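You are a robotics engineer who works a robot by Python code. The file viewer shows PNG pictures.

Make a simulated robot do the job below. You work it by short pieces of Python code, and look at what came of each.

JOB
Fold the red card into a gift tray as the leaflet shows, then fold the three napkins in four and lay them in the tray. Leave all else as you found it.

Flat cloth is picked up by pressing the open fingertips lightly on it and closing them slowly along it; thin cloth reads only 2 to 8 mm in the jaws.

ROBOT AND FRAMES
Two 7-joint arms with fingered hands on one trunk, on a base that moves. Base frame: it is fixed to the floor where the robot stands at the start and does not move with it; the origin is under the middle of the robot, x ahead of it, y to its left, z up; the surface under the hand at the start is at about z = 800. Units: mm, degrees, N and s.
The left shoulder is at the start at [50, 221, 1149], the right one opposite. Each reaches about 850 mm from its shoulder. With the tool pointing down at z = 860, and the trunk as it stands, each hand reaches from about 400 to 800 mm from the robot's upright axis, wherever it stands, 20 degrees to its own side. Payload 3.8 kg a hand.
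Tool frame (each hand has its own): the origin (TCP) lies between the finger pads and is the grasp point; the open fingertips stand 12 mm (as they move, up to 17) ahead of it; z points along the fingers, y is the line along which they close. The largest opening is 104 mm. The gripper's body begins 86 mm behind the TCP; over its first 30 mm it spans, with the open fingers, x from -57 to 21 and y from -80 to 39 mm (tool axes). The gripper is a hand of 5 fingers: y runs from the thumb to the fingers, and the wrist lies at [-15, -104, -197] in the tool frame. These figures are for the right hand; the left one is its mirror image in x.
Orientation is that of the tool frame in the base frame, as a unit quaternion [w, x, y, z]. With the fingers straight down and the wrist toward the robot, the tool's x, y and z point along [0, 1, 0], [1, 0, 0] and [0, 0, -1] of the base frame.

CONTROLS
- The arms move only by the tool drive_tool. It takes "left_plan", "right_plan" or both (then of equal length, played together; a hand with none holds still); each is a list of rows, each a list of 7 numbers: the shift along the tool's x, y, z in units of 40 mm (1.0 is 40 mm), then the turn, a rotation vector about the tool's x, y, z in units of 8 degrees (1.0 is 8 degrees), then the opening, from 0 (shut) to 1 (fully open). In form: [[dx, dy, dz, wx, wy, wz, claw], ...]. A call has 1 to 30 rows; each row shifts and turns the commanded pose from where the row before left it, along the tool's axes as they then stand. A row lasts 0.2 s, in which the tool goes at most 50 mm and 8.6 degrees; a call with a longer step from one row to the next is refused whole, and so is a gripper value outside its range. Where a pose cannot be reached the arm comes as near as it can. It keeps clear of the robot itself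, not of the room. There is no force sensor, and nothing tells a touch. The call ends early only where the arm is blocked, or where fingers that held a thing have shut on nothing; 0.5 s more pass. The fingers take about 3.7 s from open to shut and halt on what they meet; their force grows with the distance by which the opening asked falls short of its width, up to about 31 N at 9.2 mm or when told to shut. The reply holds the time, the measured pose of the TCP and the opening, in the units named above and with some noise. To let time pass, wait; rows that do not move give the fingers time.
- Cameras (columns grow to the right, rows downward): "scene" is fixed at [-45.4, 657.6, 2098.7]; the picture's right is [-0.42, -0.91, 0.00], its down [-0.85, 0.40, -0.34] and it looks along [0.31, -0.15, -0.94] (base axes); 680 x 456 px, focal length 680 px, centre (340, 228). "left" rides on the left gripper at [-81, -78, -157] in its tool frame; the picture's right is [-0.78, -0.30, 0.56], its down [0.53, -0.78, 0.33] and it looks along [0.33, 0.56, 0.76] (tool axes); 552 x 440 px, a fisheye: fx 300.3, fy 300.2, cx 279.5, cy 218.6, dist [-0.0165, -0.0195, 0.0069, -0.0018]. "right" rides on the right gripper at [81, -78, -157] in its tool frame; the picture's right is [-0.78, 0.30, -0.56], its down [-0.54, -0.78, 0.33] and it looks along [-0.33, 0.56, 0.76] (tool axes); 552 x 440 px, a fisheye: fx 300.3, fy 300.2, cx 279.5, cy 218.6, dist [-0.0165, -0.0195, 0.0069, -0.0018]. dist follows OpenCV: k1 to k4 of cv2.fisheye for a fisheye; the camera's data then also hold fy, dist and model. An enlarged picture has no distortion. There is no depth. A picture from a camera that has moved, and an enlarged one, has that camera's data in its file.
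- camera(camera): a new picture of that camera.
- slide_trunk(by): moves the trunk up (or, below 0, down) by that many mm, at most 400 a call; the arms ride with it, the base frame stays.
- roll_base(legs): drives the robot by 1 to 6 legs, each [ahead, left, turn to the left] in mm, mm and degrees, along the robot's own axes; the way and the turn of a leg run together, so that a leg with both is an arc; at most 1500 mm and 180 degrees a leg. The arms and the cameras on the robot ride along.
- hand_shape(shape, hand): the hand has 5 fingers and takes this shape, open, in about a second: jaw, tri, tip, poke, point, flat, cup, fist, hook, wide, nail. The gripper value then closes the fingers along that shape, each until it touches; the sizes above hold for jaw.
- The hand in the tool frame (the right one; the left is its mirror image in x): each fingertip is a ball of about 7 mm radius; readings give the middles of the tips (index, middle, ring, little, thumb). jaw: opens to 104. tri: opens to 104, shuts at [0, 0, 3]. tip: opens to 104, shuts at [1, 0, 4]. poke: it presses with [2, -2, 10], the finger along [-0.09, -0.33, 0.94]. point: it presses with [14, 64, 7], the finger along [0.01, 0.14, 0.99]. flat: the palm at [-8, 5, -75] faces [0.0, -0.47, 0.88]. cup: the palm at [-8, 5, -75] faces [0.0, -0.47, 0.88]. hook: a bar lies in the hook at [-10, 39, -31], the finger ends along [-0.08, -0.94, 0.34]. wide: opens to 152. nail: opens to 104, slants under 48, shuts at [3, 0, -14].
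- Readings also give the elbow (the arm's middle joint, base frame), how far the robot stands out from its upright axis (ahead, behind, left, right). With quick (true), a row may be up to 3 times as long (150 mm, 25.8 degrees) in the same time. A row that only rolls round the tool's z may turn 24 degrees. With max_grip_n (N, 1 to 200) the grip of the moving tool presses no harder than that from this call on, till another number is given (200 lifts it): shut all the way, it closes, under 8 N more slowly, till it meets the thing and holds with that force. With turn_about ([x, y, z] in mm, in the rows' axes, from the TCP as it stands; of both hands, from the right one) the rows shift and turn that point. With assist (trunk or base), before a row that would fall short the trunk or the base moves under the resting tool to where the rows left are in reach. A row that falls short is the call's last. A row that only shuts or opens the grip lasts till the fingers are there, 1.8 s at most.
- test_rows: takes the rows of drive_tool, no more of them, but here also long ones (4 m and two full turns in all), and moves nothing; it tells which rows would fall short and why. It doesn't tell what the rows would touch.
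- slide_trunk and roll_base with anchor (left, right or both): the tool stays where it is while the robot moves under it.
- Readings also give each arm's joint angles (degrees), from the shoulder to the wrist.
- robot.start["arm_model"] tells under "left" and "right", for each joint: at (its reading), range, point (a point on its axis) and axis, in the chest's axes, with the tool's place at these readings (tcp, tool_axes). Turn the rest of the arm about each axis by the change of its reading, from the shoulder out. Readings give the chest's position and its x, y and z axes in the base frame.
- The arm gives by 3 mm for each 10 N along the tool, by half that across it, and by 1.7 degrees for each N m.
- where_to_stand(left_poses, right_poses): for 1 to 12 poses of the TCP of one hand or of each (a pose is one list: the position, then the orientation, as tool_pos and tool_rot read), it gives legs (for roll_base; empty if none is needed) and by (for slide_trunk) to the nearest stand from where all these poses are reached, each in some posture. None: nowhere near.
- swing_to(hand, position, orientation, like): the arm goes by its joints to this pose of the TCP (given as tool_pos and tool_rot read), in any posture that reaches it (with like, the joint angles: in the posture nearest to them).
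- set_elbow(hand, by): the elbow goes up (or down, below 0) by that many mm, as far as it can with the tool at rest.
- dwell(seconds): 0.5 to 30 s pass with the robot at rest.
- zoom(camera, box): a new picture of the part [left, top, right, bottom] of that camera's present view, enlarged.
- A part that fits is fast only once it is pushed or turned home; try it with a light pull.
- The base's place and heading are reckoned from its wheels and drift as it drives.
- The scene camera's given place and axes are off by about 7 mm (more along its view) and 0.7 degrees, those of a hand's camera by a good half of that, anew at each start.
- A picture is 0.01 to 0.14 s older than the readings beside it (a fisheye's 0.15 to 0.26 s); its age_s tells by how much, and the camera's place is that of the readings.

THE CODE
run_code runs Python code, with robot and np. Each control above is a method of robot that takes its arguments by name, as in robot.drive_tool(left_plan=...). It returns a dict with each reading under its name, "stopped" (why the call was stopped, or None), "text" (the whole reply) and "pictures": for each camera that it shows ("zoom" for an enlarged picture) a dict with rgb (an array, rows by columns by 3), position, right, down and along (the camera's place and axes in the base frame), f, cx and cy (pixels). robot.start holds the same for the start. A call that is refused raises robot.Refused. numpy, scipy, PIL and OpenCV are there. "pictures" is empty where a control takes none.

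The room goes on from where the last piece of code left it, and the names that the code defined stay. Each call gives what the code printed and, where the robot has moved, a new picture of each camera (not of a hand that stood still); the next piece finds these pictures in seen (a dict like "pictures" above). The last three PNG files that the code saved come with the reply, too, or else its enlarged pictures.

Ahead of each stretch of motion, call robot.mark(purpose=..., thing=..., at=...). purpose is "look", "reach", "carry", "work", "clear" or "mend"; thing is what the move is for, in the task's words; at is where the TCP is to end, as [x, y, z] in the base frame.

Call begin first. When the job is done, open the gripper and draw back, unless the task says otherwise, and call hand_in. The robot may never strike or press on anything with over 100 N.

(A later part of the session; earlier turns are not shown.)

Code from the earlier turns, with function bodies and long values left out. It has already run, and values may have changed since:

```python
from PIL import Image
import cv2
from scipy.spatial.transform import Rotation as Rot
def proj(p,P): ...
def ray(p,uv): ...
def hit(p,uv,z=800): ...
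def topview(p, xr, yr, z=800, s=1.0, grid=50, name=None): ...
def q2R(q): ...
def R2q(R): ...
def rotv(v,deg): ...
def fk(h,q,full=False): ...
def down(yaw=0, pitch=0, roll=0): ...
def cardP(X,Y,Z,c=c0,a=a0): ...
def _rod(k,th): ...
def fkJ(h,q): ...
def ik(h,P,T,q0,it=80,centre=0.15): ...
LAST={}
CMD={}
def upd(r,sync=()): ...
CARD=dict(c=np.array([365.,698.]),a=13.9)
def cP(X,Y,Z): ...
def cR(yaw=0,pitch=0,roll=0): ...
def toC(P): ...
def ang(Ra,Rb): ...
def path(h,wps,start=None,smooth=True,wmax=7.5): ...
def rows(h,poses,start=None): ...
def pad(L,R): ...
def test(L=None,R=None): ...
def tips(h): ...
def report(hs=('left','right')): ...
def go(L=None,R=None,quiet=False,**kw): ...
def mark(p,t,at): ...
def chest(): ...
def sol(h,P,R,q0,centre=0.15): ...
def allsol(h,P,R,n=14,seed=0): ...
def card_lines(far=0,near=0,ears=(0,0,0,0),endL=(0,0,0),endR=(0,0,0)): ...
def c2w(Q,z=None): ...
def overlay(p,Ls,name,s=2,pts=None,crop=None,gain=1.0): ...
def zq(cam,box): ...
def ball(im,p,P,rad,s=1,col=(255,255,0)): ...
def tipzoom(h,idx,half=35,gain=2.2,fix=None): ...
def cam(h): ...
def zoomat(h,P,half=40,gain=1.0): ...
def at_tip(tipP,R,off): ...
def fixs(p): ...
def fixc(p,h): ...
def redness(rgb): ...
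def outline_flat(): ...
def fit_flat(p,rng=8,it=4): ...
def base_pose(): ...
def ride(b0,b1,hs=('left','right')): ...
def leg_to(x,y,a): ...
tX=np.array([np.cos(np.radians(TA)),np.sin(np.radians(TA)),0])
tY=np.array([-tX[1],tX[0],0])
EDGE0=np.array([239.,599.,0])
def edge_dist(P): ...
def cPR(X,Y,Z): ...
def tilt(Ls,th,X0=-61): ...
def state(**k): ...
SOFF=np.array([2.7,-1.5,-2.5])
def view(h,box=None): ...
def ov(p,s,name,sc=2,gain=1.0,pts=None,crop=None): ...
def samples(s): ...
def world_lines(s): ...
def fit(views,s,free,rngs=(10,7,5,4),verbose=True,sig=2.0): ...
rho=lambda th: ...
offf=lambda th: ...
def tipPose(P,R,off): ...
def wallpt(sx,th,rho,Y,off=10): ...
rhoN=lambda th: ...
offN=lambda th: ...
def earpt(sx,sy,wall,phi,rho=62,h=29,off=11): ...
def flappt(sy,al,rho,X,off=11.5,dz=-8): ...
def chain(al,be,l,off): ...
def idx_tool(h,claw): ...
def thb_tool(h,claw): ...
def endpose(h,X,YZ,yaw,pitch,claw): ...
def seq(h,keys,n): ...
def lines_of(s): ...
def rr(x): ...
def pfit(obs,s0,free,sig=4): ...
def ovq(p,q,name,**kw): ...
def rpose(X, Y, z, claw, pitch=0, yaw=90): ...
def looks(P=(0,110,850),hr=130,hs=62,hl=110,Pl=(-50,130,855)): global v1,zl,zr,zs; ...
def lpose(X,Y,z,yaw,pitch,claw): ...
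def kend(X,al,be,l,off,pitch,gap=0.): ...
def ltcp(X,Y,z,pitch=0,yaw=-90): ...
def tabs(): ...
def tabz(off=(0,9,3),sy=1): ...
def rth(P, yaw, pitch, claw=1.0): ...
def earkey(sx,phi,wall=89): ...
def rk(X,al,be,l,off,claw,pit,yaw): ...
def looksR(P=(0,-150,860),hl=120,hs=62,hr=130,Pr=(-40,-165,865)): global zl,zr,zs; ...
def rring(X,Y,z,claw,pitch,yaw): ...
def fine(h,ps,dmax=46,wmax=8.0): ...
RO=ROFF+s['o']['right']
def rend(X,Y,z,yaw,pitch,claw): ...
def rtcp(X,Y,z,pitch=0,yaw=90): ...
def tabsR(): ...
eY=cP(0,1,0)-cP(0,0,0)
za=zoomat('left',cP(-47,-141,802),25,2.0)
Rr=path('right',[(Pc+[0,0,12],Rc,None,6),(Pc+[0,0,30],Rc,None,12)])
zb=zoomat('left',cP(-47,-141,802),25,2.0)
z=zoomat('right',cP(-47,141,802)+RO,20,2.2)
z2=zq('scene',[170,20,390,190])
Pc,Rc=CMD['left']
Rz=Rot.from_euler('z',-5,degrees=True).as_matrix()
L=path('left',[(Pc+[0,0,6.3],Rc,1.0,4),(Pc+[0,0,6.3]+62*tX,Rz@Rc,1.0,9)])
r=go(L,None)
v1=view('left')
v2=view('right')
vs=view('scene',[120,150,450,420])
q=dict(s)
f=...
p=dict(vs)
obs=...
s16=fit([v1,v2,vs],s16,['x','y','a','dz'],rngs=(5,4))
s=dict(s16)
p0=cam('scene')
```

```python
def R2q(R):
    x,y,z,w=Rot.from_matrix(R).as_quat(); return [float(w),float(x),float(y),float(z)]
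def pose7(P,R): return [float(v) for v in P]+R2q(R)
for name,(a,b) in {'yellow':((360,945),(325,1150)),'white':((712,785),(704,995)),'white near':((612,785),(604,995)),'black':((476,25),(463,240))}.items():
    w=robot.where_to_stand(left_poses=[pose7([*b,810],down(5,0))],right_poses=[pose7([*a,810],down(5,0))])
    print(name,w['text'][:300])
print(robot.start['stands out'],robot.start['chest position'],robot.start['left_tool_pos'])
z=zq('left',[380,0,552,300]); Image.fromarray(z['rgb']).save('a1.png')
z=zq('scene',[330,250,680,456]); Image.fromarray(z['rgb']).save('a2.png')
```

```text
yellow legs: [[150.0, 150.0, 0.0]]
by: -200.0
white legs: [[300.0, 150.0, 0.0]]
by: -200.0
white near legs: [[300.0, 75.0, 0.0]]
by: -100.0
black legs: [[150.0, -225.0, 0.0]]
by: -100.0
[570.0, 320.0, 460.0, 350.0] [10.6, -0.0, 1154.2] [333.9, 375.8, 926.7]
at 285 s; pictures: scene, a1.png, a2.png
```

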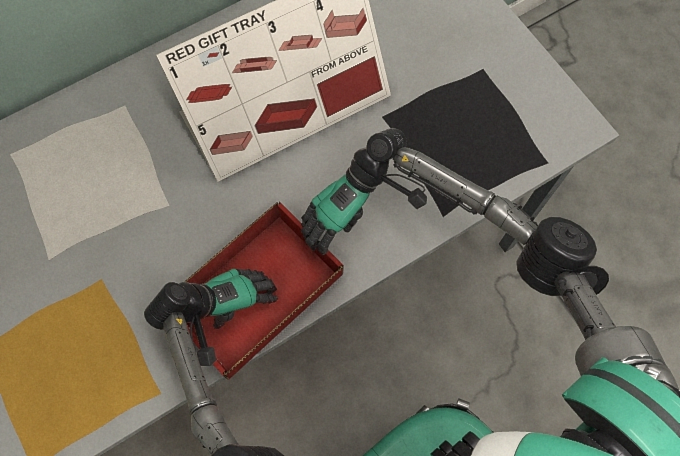

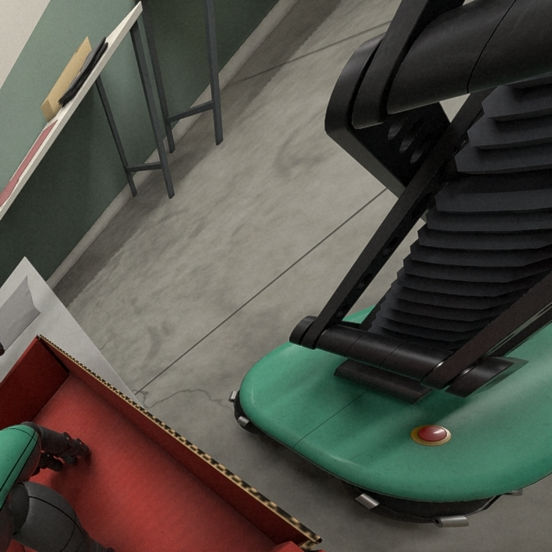

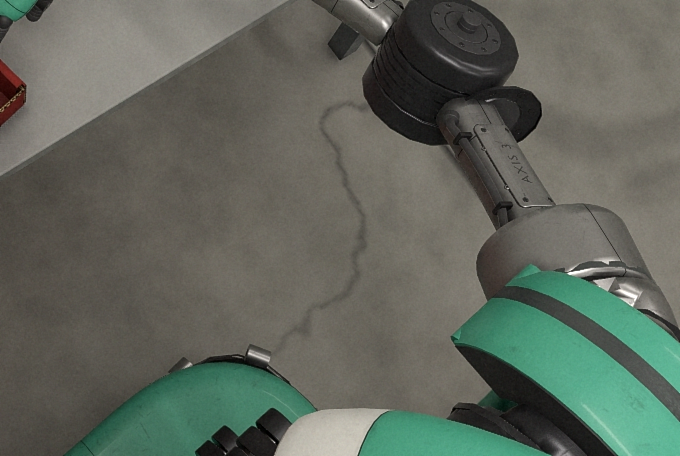

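```python
zt=fixc(zq('left',[380,0,552,300]),'left'); print(zt['rgb'].shape)
b=base_pose(); a=np.radians(b[2]); Rb=np.array([[np.cos(a),np.sin(a),0],[-np.sin(a),np.cos(a),0],[0,0,1]])
def toB(P): return (np.asarray(P)-[b[0],b[1],0])@Rb.T
print('cam',toB(zt['position']))
for name,uv in {'knee end':(297,338),'knee other':(445,392),'bracket':(327,125),'bracket top':(357,45),'base front':(240,395)}.items():
    o=toB(zt['position']); d=Rb@np.ravel(ray(zt,np.array(uv,float)))[-3:]
    print(name,[np.round(o+d*((y-o[1])/d[1])).tolist() for y in (-130,-90,0,90,130)])
zt2=fixc(zq('right',[0,0,140,330]),'right'); Image.fromarray(np.clip(zt2['rgb']*1.6,0,255).astype(np.uint8)).save('a1.png'); print('cam',toB(zt2['position']))
```

```text
(552, 552, 3)
cam [512.58325296 152.92487202 969.88879   ]
knee end [[112.0, -130.0, 440.0], [168.0, -90.0, 515.0], [296.0, 0.0, 683.0], [423.0, 90.0, 852.0], [480.0, 130.0, 927.0]]
knee other [[-2034.0, -130.0, -2511.0], [-1674.0, -90.0, -2019.0], [-864.0, 0.0, -912.0], [-54.0, 90.0, 196.0], [306.0, 130.0, 688.0]]
bracket [[132.0, -130.0, 768.0], [185.0, -90.0, 797.0], [307.0, 0.0, 861.0], [428.0, 90.0, 925.0], [482.0, 130.0, 954.0]]
bracket top [[112.0, -130.0, 806.0], [168.0, -90.0, 829.0], [296.0, 0.0, 881.0], [423.0, 90.0, 933.0], [480.0, 130.0, 957.0]]
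base front [[260.0, -130.0, 409.0], [296.0, -90.0, 488.0], [376.0, 0.0, 667.0], [457.0, 90.0, 845.0], [492.0, 130.0, 924.0]]
cam [ 487.60327182 -250.13285446 1035.7153    ]
at 285 s; pictures: a1.png
```

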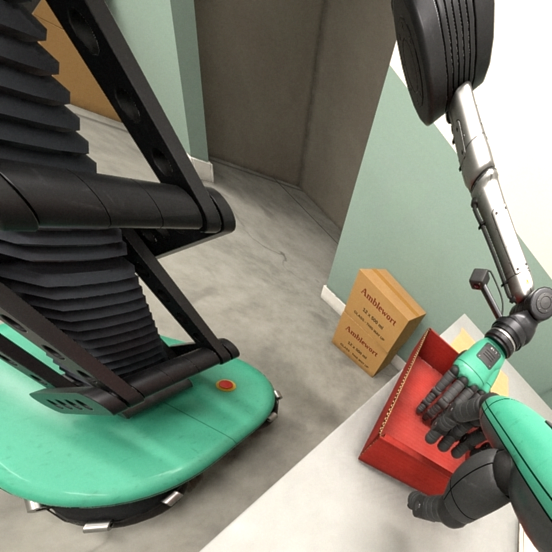

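```python
def tri2(o1,d1,o2,d2):
    A=np.c_[d1,-d2]; t=np.linalg.lstsq(A,o2-o1,rcond=None)[0]; return (o1+d1*t[0]+o2+d2*t[1])/2,np.linalg.norm(o1+d1*t[0]-o2-d2*t[1])
M=np.array([1,-1,1])
for name,(u1,u2) in {'mid bar':((329,120),(233,215)),'low bar':((297,335),(237,350)),'base corner':((240,395),(276,395))}.items():
    o1=toB(zt['position']); d1=Rb@np.ravel(ray(zt,np.array(u1,float)))[-3:]; o2=toB(zt2['position'])*M; d2=(Rb@np.ravel(ray(zt2,np.array(u2,float)))[-3:])*M
    P,e=tri2(o1,d1,o2,d2); print(name,np.round(P),round(e,1))
```

```text
mid bar [ 139. -126.  785.] 19.2
low bar [185. -80. 551.] 10.5
base corner [ 237. -156.  359.] 1.6
at 285 s; pictures: none, as the robot has not moved
```

```python
CMD['left']=(L[7][0].copy(),L[7][1].copy()); print(CMD['left'][0]-LAST['left_tool_pos'])
_go=go
def go(L=None,R=None,quiet=False,**kw):
    L=fine('left',L) if L else L; R=fine('right',R) if R else R
    r=_go(L,R,quiet,**kw)
    if 'out of reach' in r['text']: print('!!! SHORT:',[l for l in r['text'].split('\n') if 'out of reach' in l])
    return r
Pc,Rc=CMD['left']; LO=np.array([-1.7,-0.8,1.0])
k1=lpose(-32,60,886,94,3,0.8); k2=lpose(-32,144.5,886,90,10,0.48)
Ln=path('left',[(Pc-18*tX+[0,0,20],Rc,0.95,14),(*k1,16),(*k2,16)])
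k3=lpose(-32,144.5,861,90,10,0.48)
print(len(Ln)); test(Ln+[k3,(k3[0]+35*tX+[0,0,8],k3[1],0.48)],None)
for p in Ln[::2]: print(toC(p[0]+p[1]@idx_tool('left',p[2])),toC(p[0]+p[1]@thb_tool('left',p[2])))
```

```text
[10.06211382  3.61503073 -4.        ]
13
test 15 rows: every row is in reach
left fingertips at the last pose, as now bent (base frame): [[292.0, 767.0, 874.0], [308.0, 773.0, 873.0], [324.0, 778.0, 877.0], [336.0, 789.0, 896.0], [259.0, 879.0, 855.0]]
[-35.  -11.7 815.3] [  1.3  97.9 816.1]
[-43.4  -3.4 836.7] [-11.9 102.3 836.6]
[-39.4  18.  862.5] [-15.8 120.3 860.6]
[-32.5  46.4 881.8] [-16.2 144.9 878.2]
[-29.6  75.8 885.9] [-18.4 165.5 879.8]
[-29.4 109.  886.6] [-21.1 185.5 877.8]
[-30.1 144.7 885. ] [-24.  207.7 874.7]
at 285 s; pictures: scene
```

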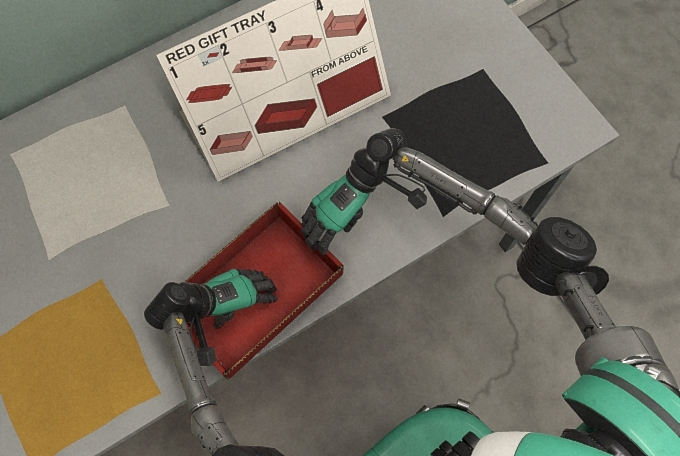

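```python
k1=lpose(-32,50,895,94,3,0.8); k2=lpose(-32,144.5,889,90,10,0.48)
Ln=path('left',[(Pc-9*tX+[0,0,16],Rc,0.97,16),(*k1,20),(*k2,18)])
mark('reach','red tray: top of the left end wall',Ln[-1][0]); r=go(Ln,None)
zl=zoomat('left',cP(-30,146,850),130,1.5); zl['name']='left'; Image.fromarray(cv2.resize(zl['rgb'],None,fx=2,fy=2,interpolation=cv2.INTER_CUBIC)).save('a1.png')
v1=view('left'); v2=view('right'); vs=view('scene',[120,150,450,420])
s17=fit([v1,v2,vs],s,['x','y','a','dz'],rngs=(6,5,4))
ov(zl,s17,'a2.png',pts=tips('left'))
```

```text
t 288.0
left pos [243.5 819.5 887.5] card [-34.5 177.9 887.5] meas-cmd [-10.2  -1.6   1.8] rot err 0.5 grip 46.5 jaw
   tips(tool) [[-6.6, 28.4, 3.2], [11.9, 31.6, 2.5], [26.7, 31.7, -0.4], [42.1, 34.4, -11.8], [-1.4, -27.1, 2.1]]
   tips(card) [[-40.9, 149.3, 889.2], [-22.3, 146.4, 890.5], [-7.5, 147.0, 893.4], [7.9, 146.4, 905.1], [-36.2, 204.2, 880.8]]
   q [58.1, 41.9, -56.3, 65.4, -71.0, 71.9, 102.1] elbow [-115.0, 937.0, 1100.2]
{'x': 333.0, 'y': 666.4, 'a': 20.1, 'dz': 0.1} off [[-0.8, 1.7, 0.1], [3.2, -5.4, 0.4], [0.2, -1.5, -0.8]] n [162, 148, 203] med 0.82
at 288 s; pictures: scene, left, a1.png, a2.png
```

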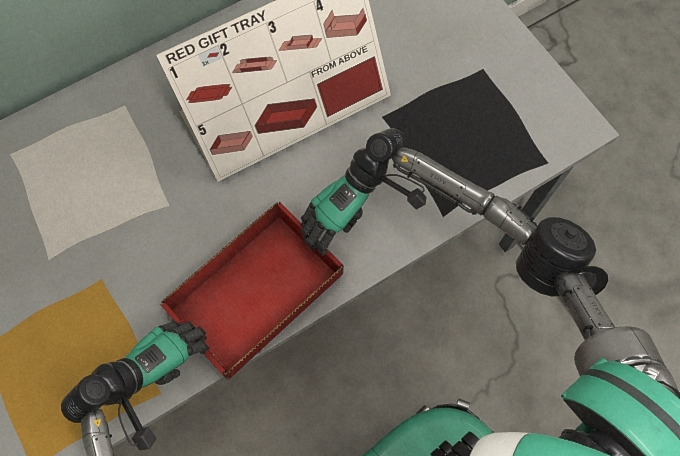

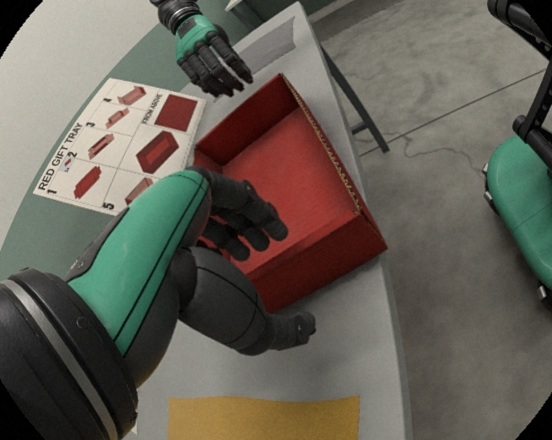

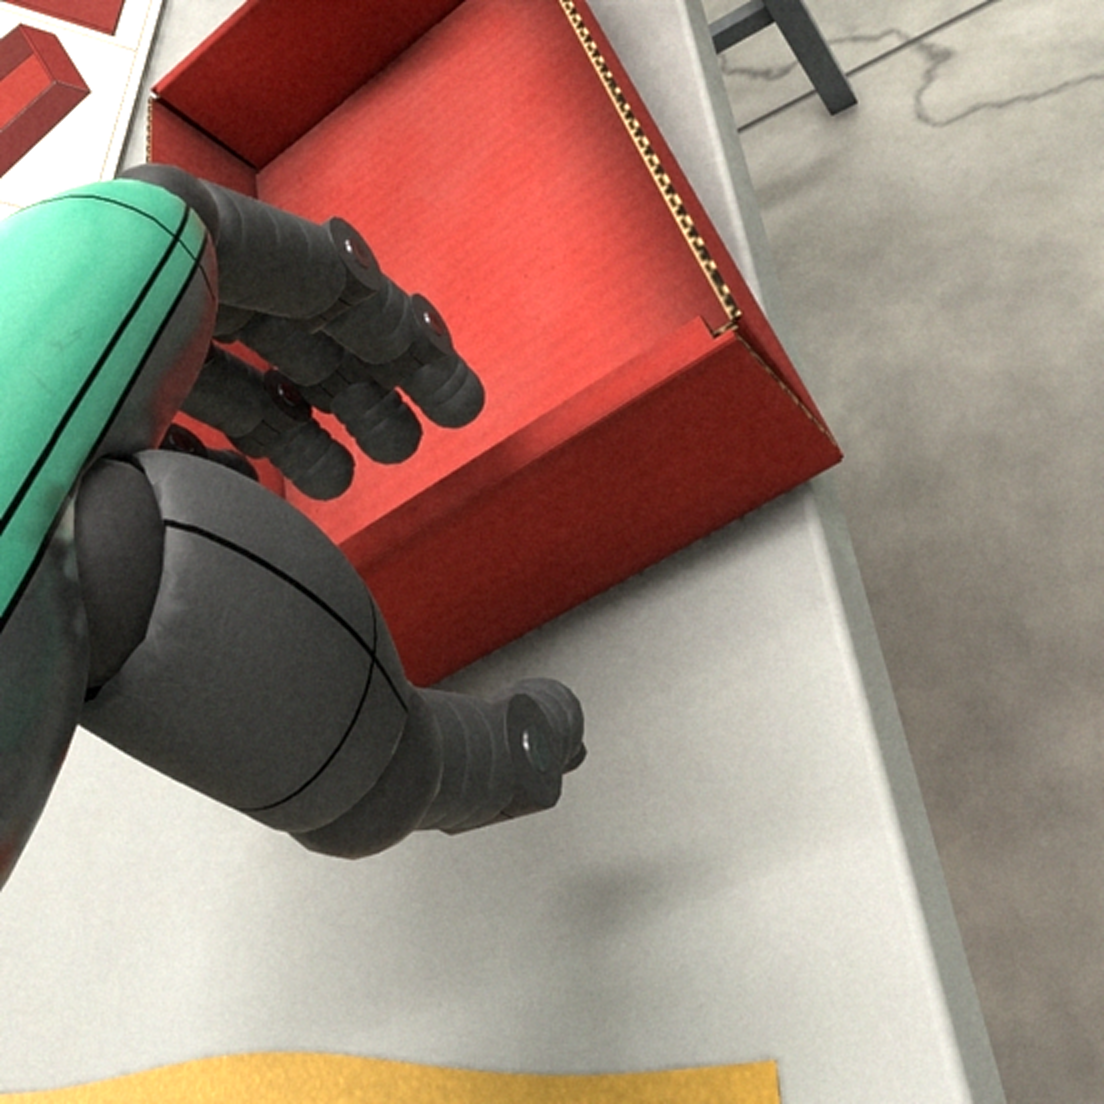

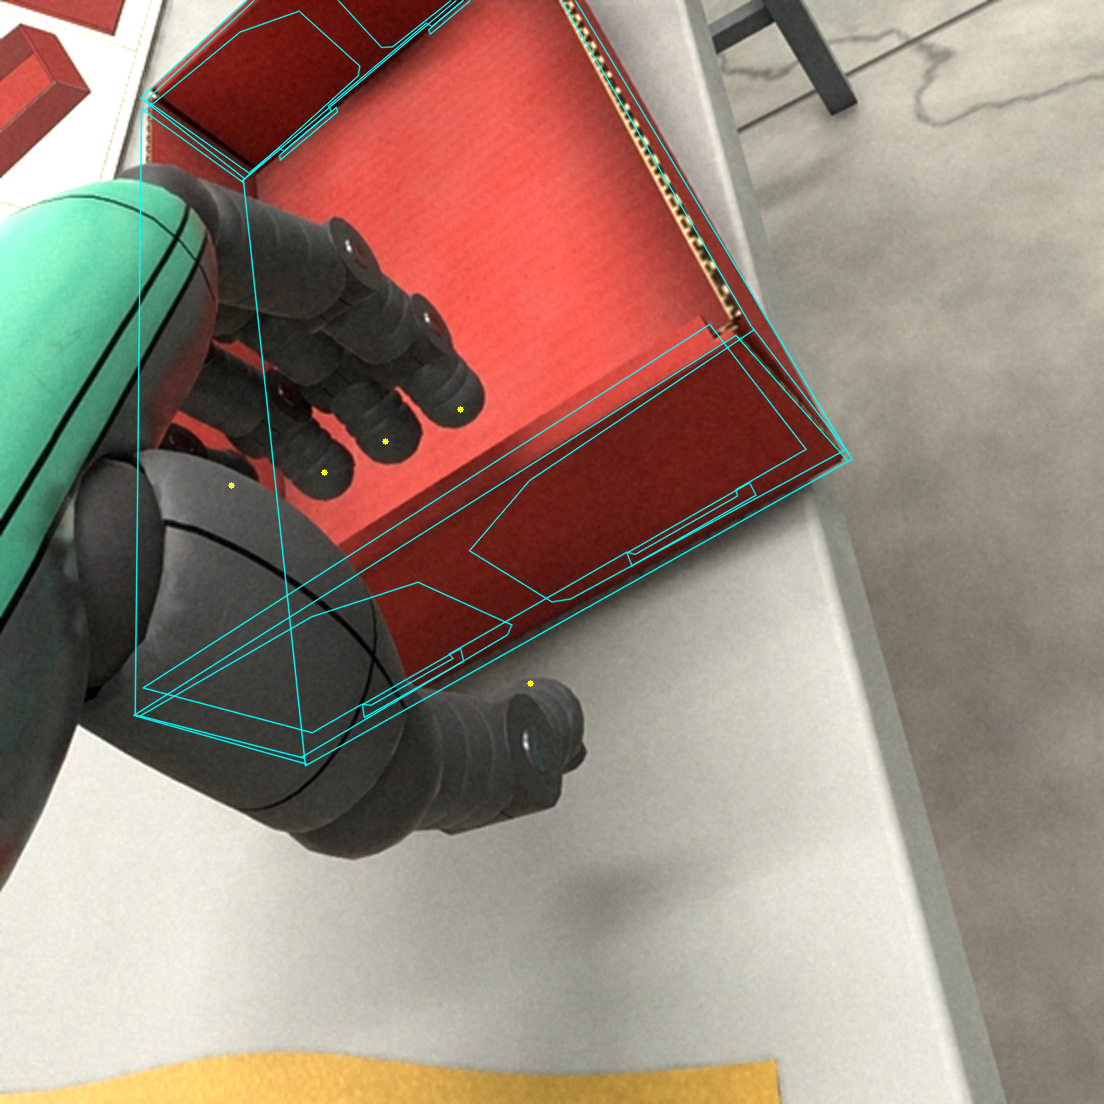

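```python
r=robot.camera(camera='left'); upd(r); print([k for k in r][:6]); print(LAST['left_fingertips'],LAST['left_grip_width'],LAST['left_tool_pos'])
CMD['left']=(np.array(LAST['left_tool_pos'])-LO,CMD['left'][1])
s=dict(s17); CARD['c']=np.array([s['x'],s['y']]); CARD['a']=s['a']
for uv,z in (((705,316),866),((340,545),866),((735,333),865),((365,578),865),((843,458),799),((440,683),799)): print(uv,toC(hit(zl,np.array(uv)/2,z)))
Pc,Rc=CMD['left']; print(toC(Pc+LO+Rc@idx_tool('left',0.48)),toC(tips('left')).tolist())
```

```text
['stopped', 'text', 'taken', 'pictures']
[[-6.6, 28.4, 3.2], [11.9, 31.6, 2.5], [26.7, 31.7, -0.4], [42.1, 34.4, -11.8], [-1.4, -27.1, 2.1]] 46.5 [243.5, 819.5, 887.5]
(705, 316) [-86.2 140.9 866. ]
(340, 545) [ 14.8 139.2 866. ]
(735, 333) [-89.6 148.  865. ]
(365, 578) [  9.9 150.7 865. ]
(843, 458) [-88.7 146.2 799. ]
(440, 683) [ 38.5 145.7 799. ]
[-37.7 143.3 889.8] [[-38.2, 146.1, 889.2], [-19.8, 142.9, 890.5], [-4.9, 143.2, 893.4], [10.4, 142.3, 905.1], [-32.6, 200.9, 880.8]]
at 288 s; pictures: none, as the robot has not moved
```

```python
k3=lpose(-26,144.2,874,90,10,0.48); k4=lpose(-26,145,860.5,90,10,0.48)
Ln=path('left',[(*k3,7),(*k4,3),(None,None,None,5,1)])
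mark('work','red tray: press the left end wall top down',Ln[-1][0]); r=go(Ln,None)
def ltabs():
    z=zoomat('right',cP(-47,141,802)+RO,20,2.0); z2=zoomat('right',cP(47,141,802)+RO,20,2.0); Image.fromarray(np.hstack([z['rgb'],z2['rgb']])).save('a2.png')
ltabs()
```

```text
t 290.1
left pos [253.8 822.9 869.7] card [-20.5 174.2 869.7] meas-cmd [-1.3 -2.9 12.5] rot err 1.3 grip 50.4 jaw
   tips(tool) [[-6.3, 31.8, 4.1], [10.6, 32.9, 3.1], [26.7, 31.7, -0.4], [42.1, 34.4, -11.8], [0.2, -33.2, 2.5]]
   tips(card) [[-26.8, 142.2, 871.8], [-9.9, 141.3, 873.1], [6.2, 143.2, 876.4], [21.5, 142.8, 888.3], [-20.4, 206.3, 860.8]]
   q [57.9, 38.3, -56.0, 58.1, -70.2, 71.6, 97.2] elbow [-104.0, 925.0, 1092.9]
at 290 s; pictures: scene, left, a2.png
```

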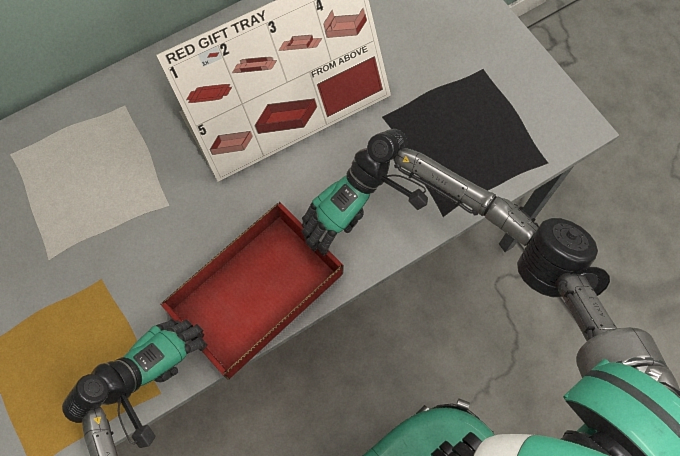

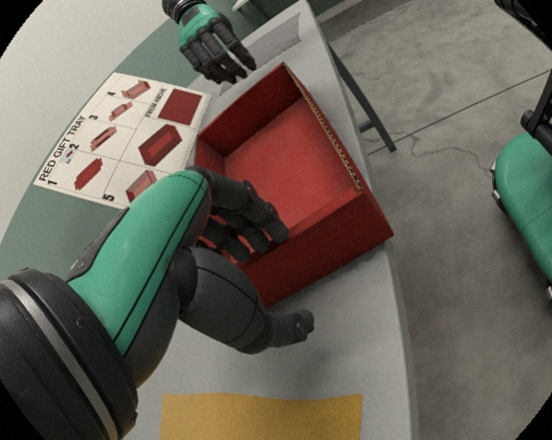

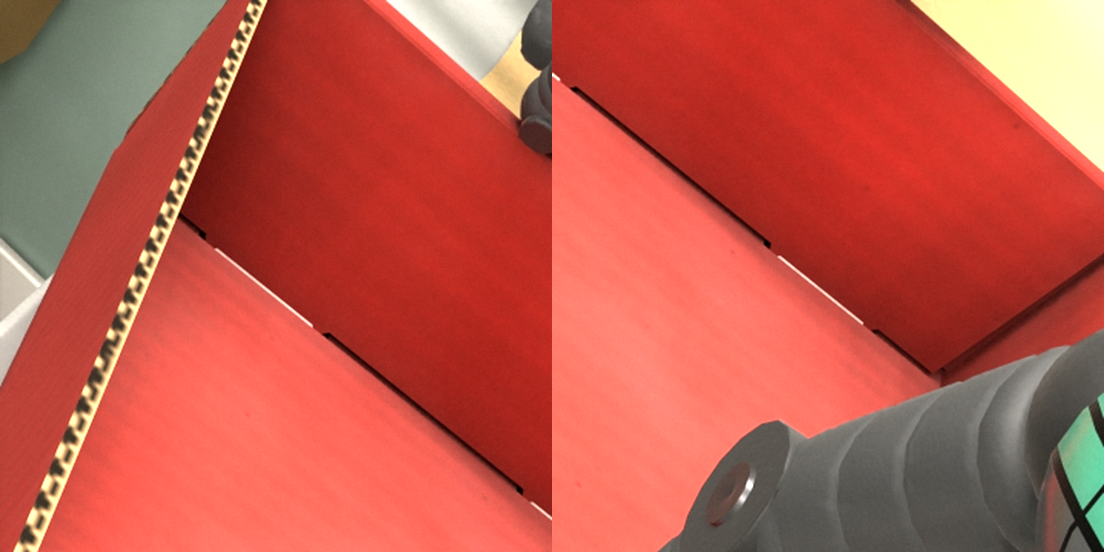

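```python
z=zoomat('right',cP(-20,143,868)+RO,22,1.8); z2=zoomat('left',cP(-30,144,866),50,1.6); Image.fromarray(np.hstack([z['rgb'],z2['rgb']])).save('a2.png')
z3=zoomat('scene',cP(-25,144,866),22,1.5); Image.fromarray(z3['rgb']).save('a3.png')
```

```text
at 290 s; pictures: a2.png, a3.png
```

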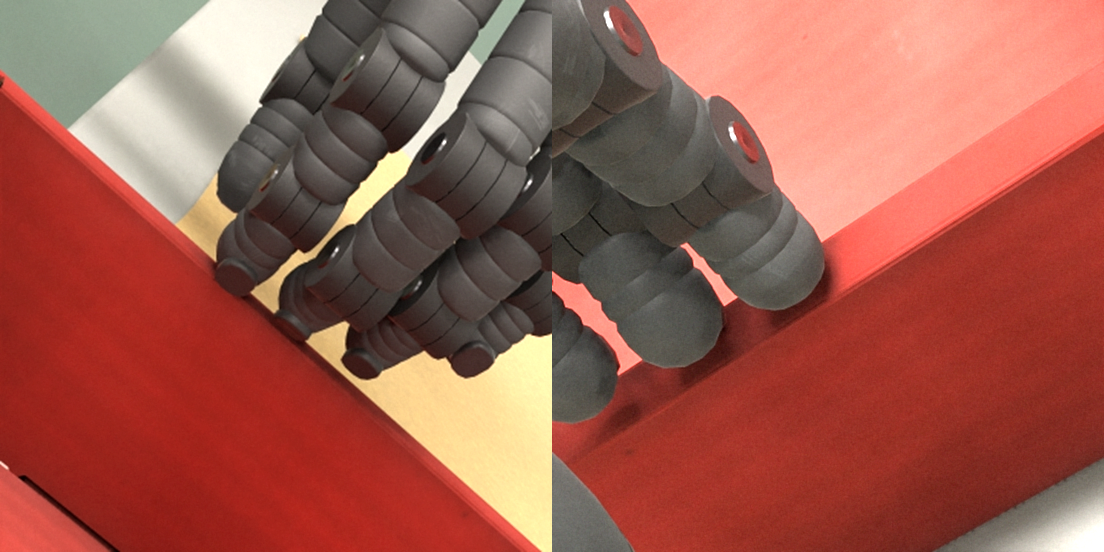

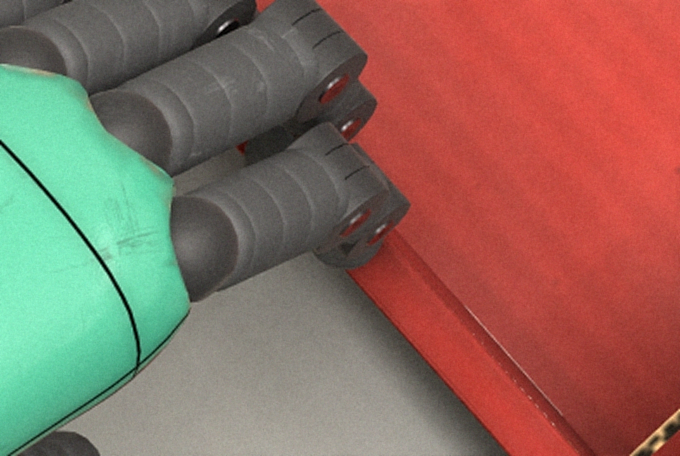

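```python
ka=lpose(-26,144,874.5,90,10,0.48); kb=lpose(-26,141,873,90,10,0.48); kc=lpose(-26,141.8,860,90,10,0.48)
Ln=path('left',[(*ka,7),(*kb,3),(*kc,3.5),(None,None,None,5,1)],smooth=False)
r=go(Ln,None); ltabs()
z3=zoomat('scene',cP(-25,144,866),22,1.5); Image.fromarray(z3['rgb']).save('a3.png')
```

```text
t 292.6
left pos [255.7 821.7 869.3] card [-19.2 172.4 869.3] meas-cmd [-0.5 -1.1 12.6] rot err 1.6 grip 50.0 jaw
   tips(tool) [[-6.3, 31.8, 4.1], [11.2, 31.1, 3.1], [26.7, 31.7, -0.4], [42.1, 34.4, -11.8], [0.2, -33.2, 2.5]]
   tips(card) [[-25.2, 140.4, 871.5], [-7.7, 141.4, 872.5], [7.7, 141.7, 876.2], [23.0, 141.4, 888.1], [-19.2, 204.5, 860.3]]
   q [57.9, 38.2, -56.0, 58.3, -70.3, 71.1, 97.6] elbow [-103.0, 924.0, 1092.9]
at 293 s; pictures: scene, a2.png, a3.png
```

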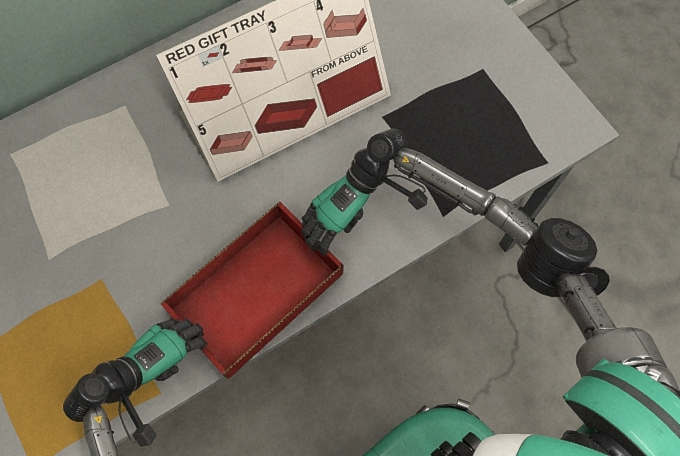

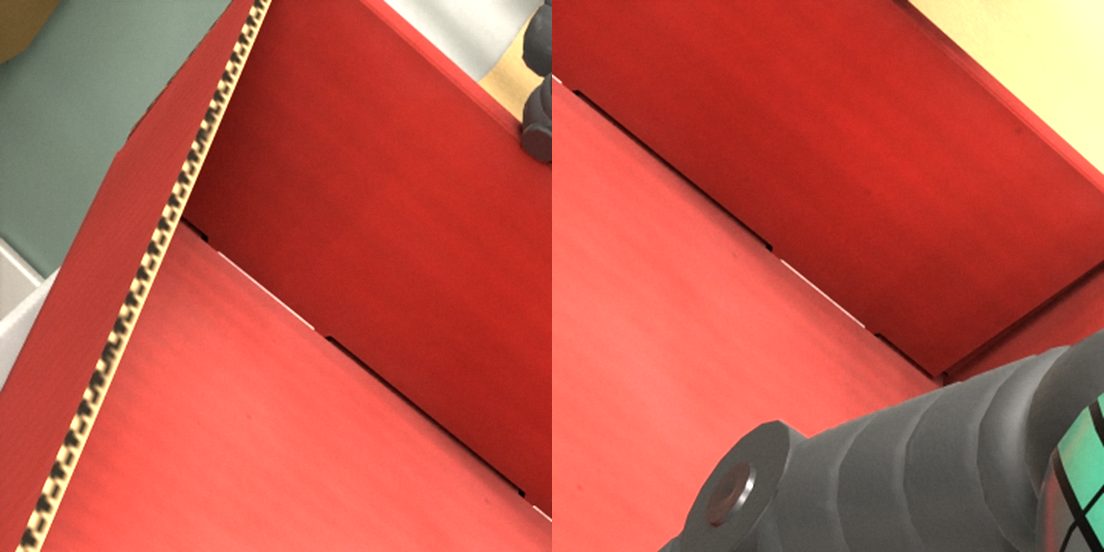

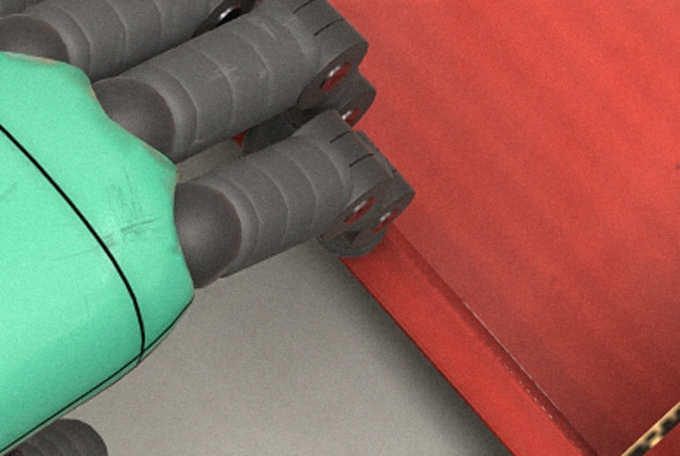

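```python
kc=lpose(-26,142.8,856.3,90,10,0.48)
r=go(path('left',[(*kc,2),(None,None,None,5,2)]),None); ltabs()
```

```text
t 293.5
left pos [255.4 822.5 869.3] card [-19.2 173.3 869.3] meas-cmd [-0.4 -1.3 16.3] rot err 2.1 grip 49.7 jaw
   tips(tool) [[-6.3, 31.8, 4.1], [10.9, 31.9, 2.8], [26.7, 31.7, -0.4], [42.1, 34.4, -11.8], [0.2, -33.2, 2.5]]
   tips(card) [[-25.3, 141.2, 871.7], [-8.1, 141.5, 873.3], [7.7, 142.5, 876.6], [22.9, 142.3, 888.5], [-19.1, 205.2, 860.1]]
   q [57.7, 38.2, -55.8, 57.8, -69.9, 71.2, 96.8] elbow [-103.9, 923.9, 1092.0]
at 294 s; pictures: scene, a2.png
```

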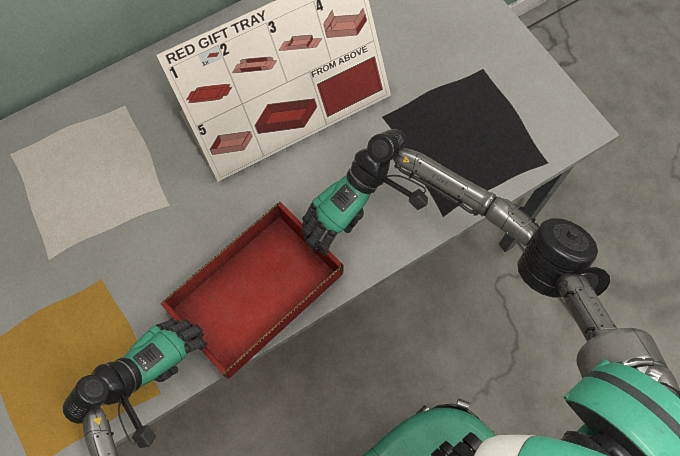

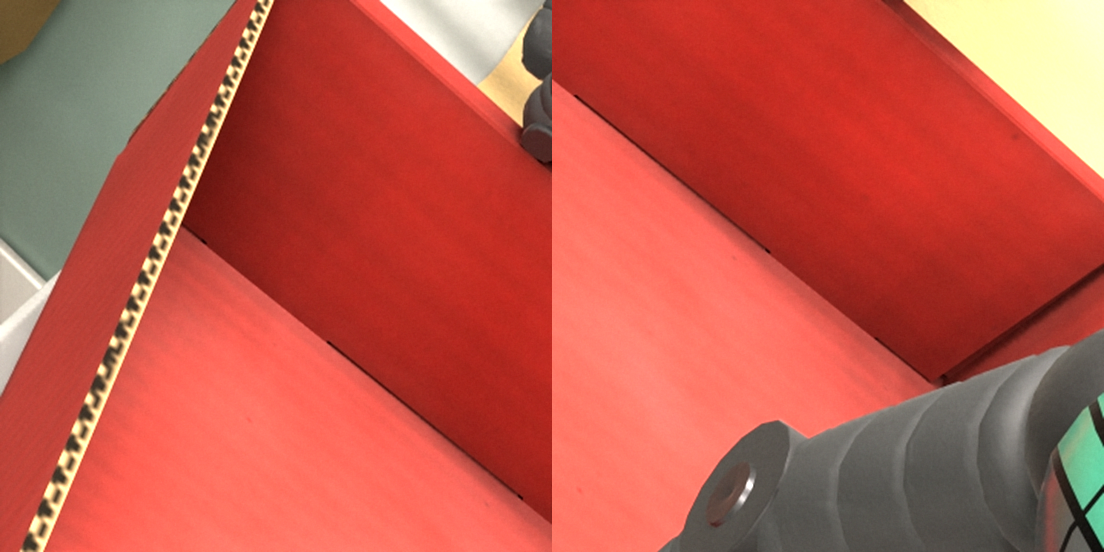

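```python
kd=lpose(-26,141.5,868.5,90,10,0.48)
Ln=path('left',[(*kd,5),(kd[0]+40*tX,kd[1],0.48,8)],smooth=False)
mark('carry','red tray: fully onto the table',Ln[-1][0]); r=go(Ln,None,quiet=True)
Pc,Rc=CMD['left']; Ln=path('left',[(Pc+[0,0,35],Rc,0.48,12)])
mark('clear','red tray',Ln[-1][0]); r=go(Ln,None)
v1=view('left'); v2=view('right'); vs=view('scene',[120,150,450,420])
Image.fromarray(cv2.resize(vs['rgb'],None,fx=2,fy=2,interpolation=cv2.INTER_CUBIC)).save('a3.png')
z=zoomat('right',cP(30,141,802)+RO,45,2.0); z2=zoomat('left',cP(0,-141,802),45,2.0); Image.fromarray(np.hstack([z['rgb'],z2['rgb']])).save('a2.png')
```

```text
t 296.9
left pos [293.5 827.6 900.5] card [ 18.3 164.9 900.5] meas-cmd [-2.4 -0.7  0.3] rot err 0.4 grip 49.3 jaw
   tips(tool) [[-6.3, 31.2, 4.8], [10.7, 32.2, 4.0], [26.7, 31.7, -0.4], [42.1, 34.4, -11.8], [0.2, -33.2, 2.5]]
   tips(card) [[12.2, 133.3, 901.1], [29.2, 132.6, 902.0], [45.2, 133.9, 906.2], [60.7, 133.3, 917.9], [18.3, 197.2, 892.4]]
   q [66.7, 30.8, -57.6, 45.2, -72.0, 76.4, 96.9] elbow [-62.1, 901.0, 1117.0]
at 297 s; pictures: scene, left, a3.png, a2.png
```

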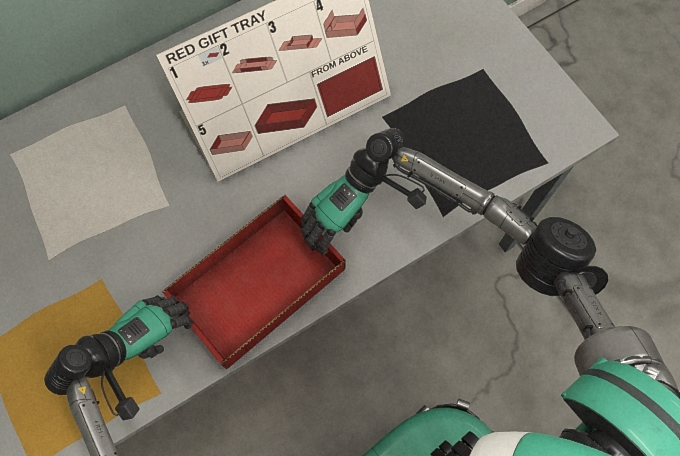

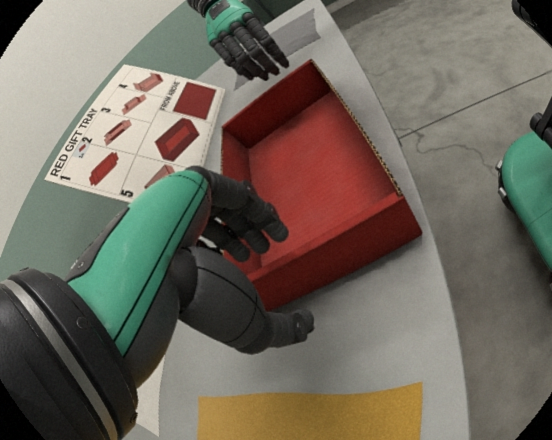

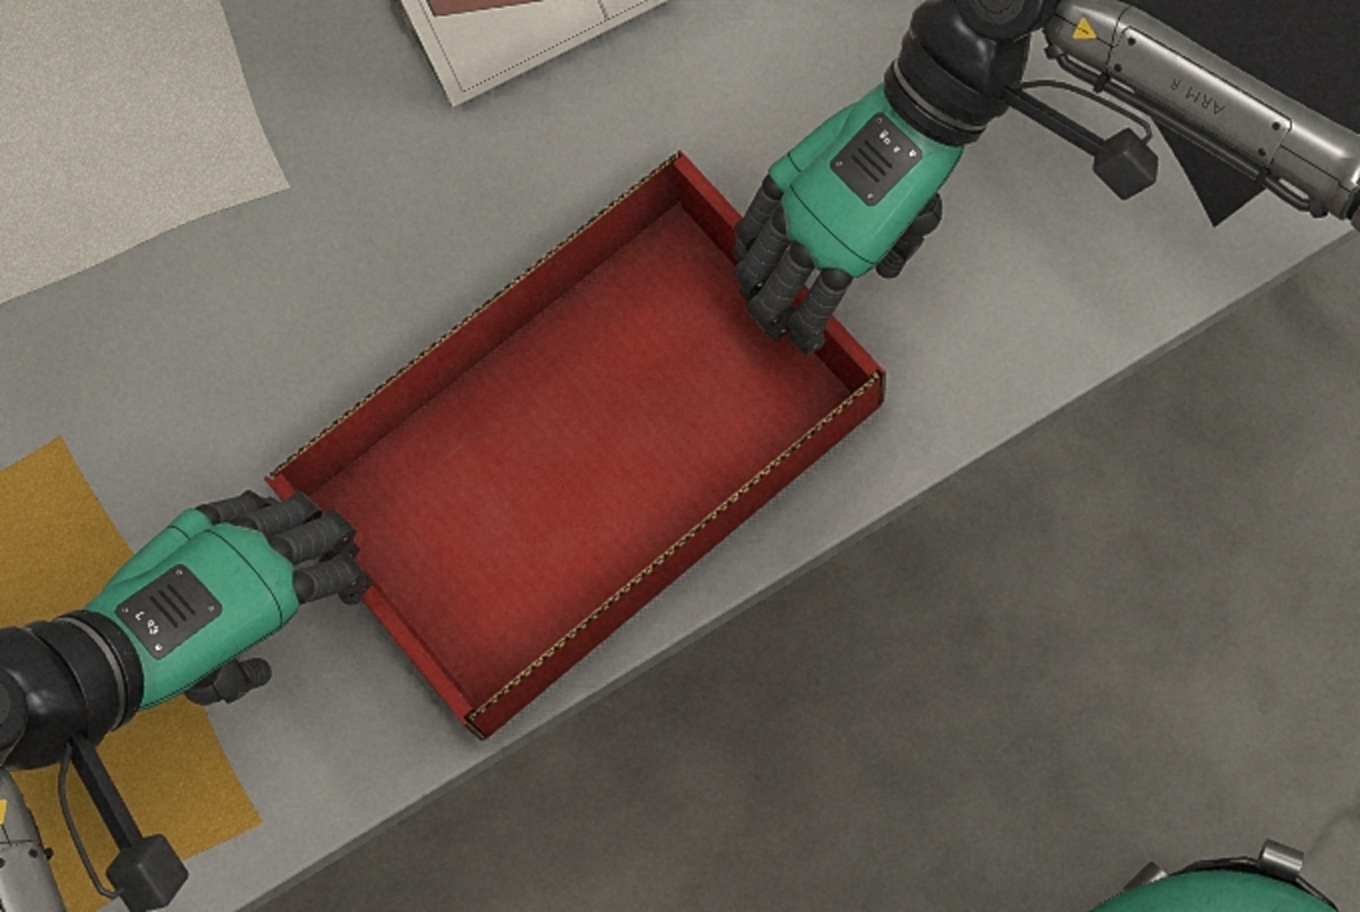

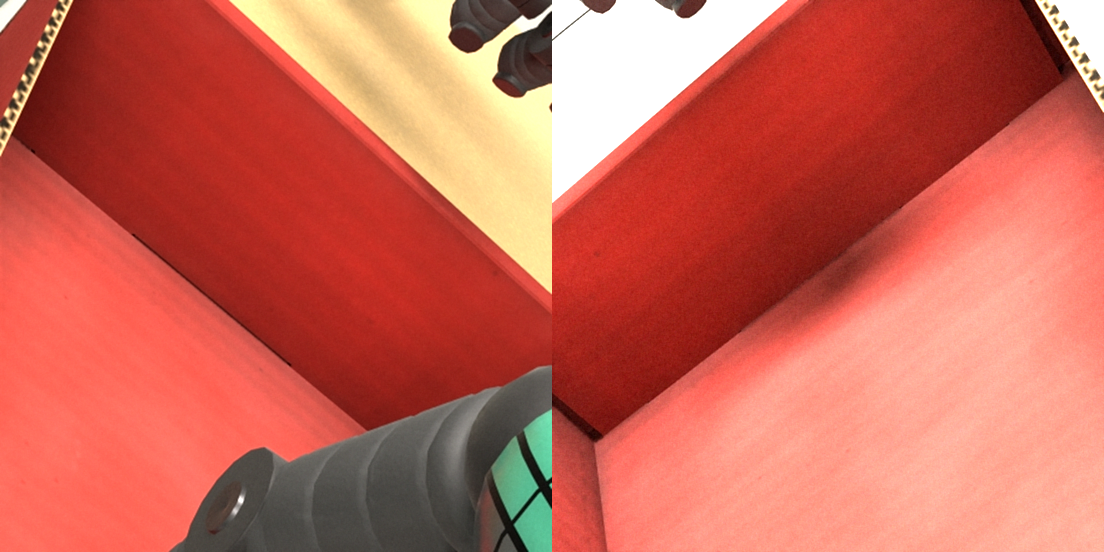

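```python
obs=[(vs,(5,2),(677,155),2),(vs,(8,2),(880,374),2),(vs,(8,1),(474,719),2),(vs,(11,3),(484,740),2),(vs,(13,3),(884,400),2),(vs,(5,1),(274,473),2)]
q=pfit(obs,s,['x','y','a'],sig=0.3)
q=fit([v1,v2,vs],q,['x','y','a','dz'],rngs=(5,4))
s=dict(q); CARD['c']=np.array([s['x'],s['y']]); CARD['a']=s['a']
def toT(P):
    P=np.asarray(P,float); d=P[...,:2]-EDGE0[:2]; return np.round(np.stack([d@tX[:2],d@tY[:2],P[...,2]],-1),1)
def tP(u,v,z): return np.r_[EDGE0[:2]+u*tX[:2]+v*tY[:2],z]
print('tray corners',[toT(cP(X,Y,800))[:2].tolist() for X,Y in ((92,150),(-92,150),(-92,-150),(92,-150))])
def tview(p,ur,vr,z=801,sc=2.0,gain=1.0):
    U=np.arange(ur[1],ur[0],-1/sc); Vv=np.arange(vr[1],vr[0],-1/sc); UU,VV=np.meshgrid(U,Vv,indexing='ij')
    P=np.stack([EDGE0[0]+UU*tX[0]+VV*tY[0],EDGE0[1]+UU*tX[1]+VV*tY[1],np.full(UU.shape,float(z))],-1).reshape(-1,3)
    uv=proj(p,P)-0.5; uv[((P-p['position'])@p['along'])<5]=-10
    im=cv2.remap(p['rgb'],uv[:,0].reshape(UU.shape).astype(np.float32),uv[:,1].reshape(UU.shape).astype(np.float32),cv2.INTER_CUBIC)
    return np.clip(im*gain,0,255).astype(np.uint8)
def tgrid(im,ur,vr,sc=2.0,g=50,pts=()):
    im=im.copy(); ovl=im.copy()
    for u in np.arange(np.ceil(ur[0]/g)*g,ur[1],g):
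        y=int(round((ur[1]-u)*sc)); cv2.line(ovl,(0,y),(im.shape[1],y),(0,255,255),1); cv2.putText(im,str(int(u)),(2,y-2),0,0.4,(255,255,0),1); cv2.putText(ovl,str(int(u)),(2,y-2),0,0.4,(255,255,0),1)
    for v in np.arange(np.ceil(vr[0]/g)*g,vr[1],g):
        x=int(round((vr[1]-v)*sc)); cv2.line(ovl,(x,0),(x,im.shape[0]),(0,255,255),1); cv2.putText(im,str(int(v)),(x+2,10),0,0.4,(255,255,0),1); cv2.putText(ovl,str(int(v)),(x+2,10),0,0.4,(255,255,0),1)
    im=cv2.addWeighted(im,0.7,ovl,0.3,0)
    for P in pts:
        t=toT(P); cv2.circle(im,(int((vr[1]-t[1])*sc),int((ur[1]-t[0])*sc)),3,(255,0,255),-1)
    return im
ur,vr=(-20,680),(60,620)
ims=[tgrid(tview(p,ur,vr,801,1.4),ur,vr,1.4) for p in (view('scene',[0,60,330,456]),v1)]
Image.fromarray(np.hstack(ims)).save('a3.png')
```

```text
{'x': 350.4, 'y': 653.2, 'a': 17.6} [-0. -0. -0. -0.  0. -0.]
[[-1.8, -3.5], [2.6, 1.6], [0.7, 2.1], [1.2, -0.9], [-0.5, 0.9], [-3.0, -1.6]]
{'x': 350.7, 'y': 656.8, 'a': 17.1, 'dz': 1.8} off [[-0.3, 1.9, -0.4], [1.6, -5.8, -0.4], [-0.5, -1.8, 2.0]] n [196, 128, 138] med 0.72
tray corners [[186.5, 203.7], [4.7, 175.3], [51.0, -121.1], [232.8, -92.7]]
at 297 s; pictures: a3.png
```

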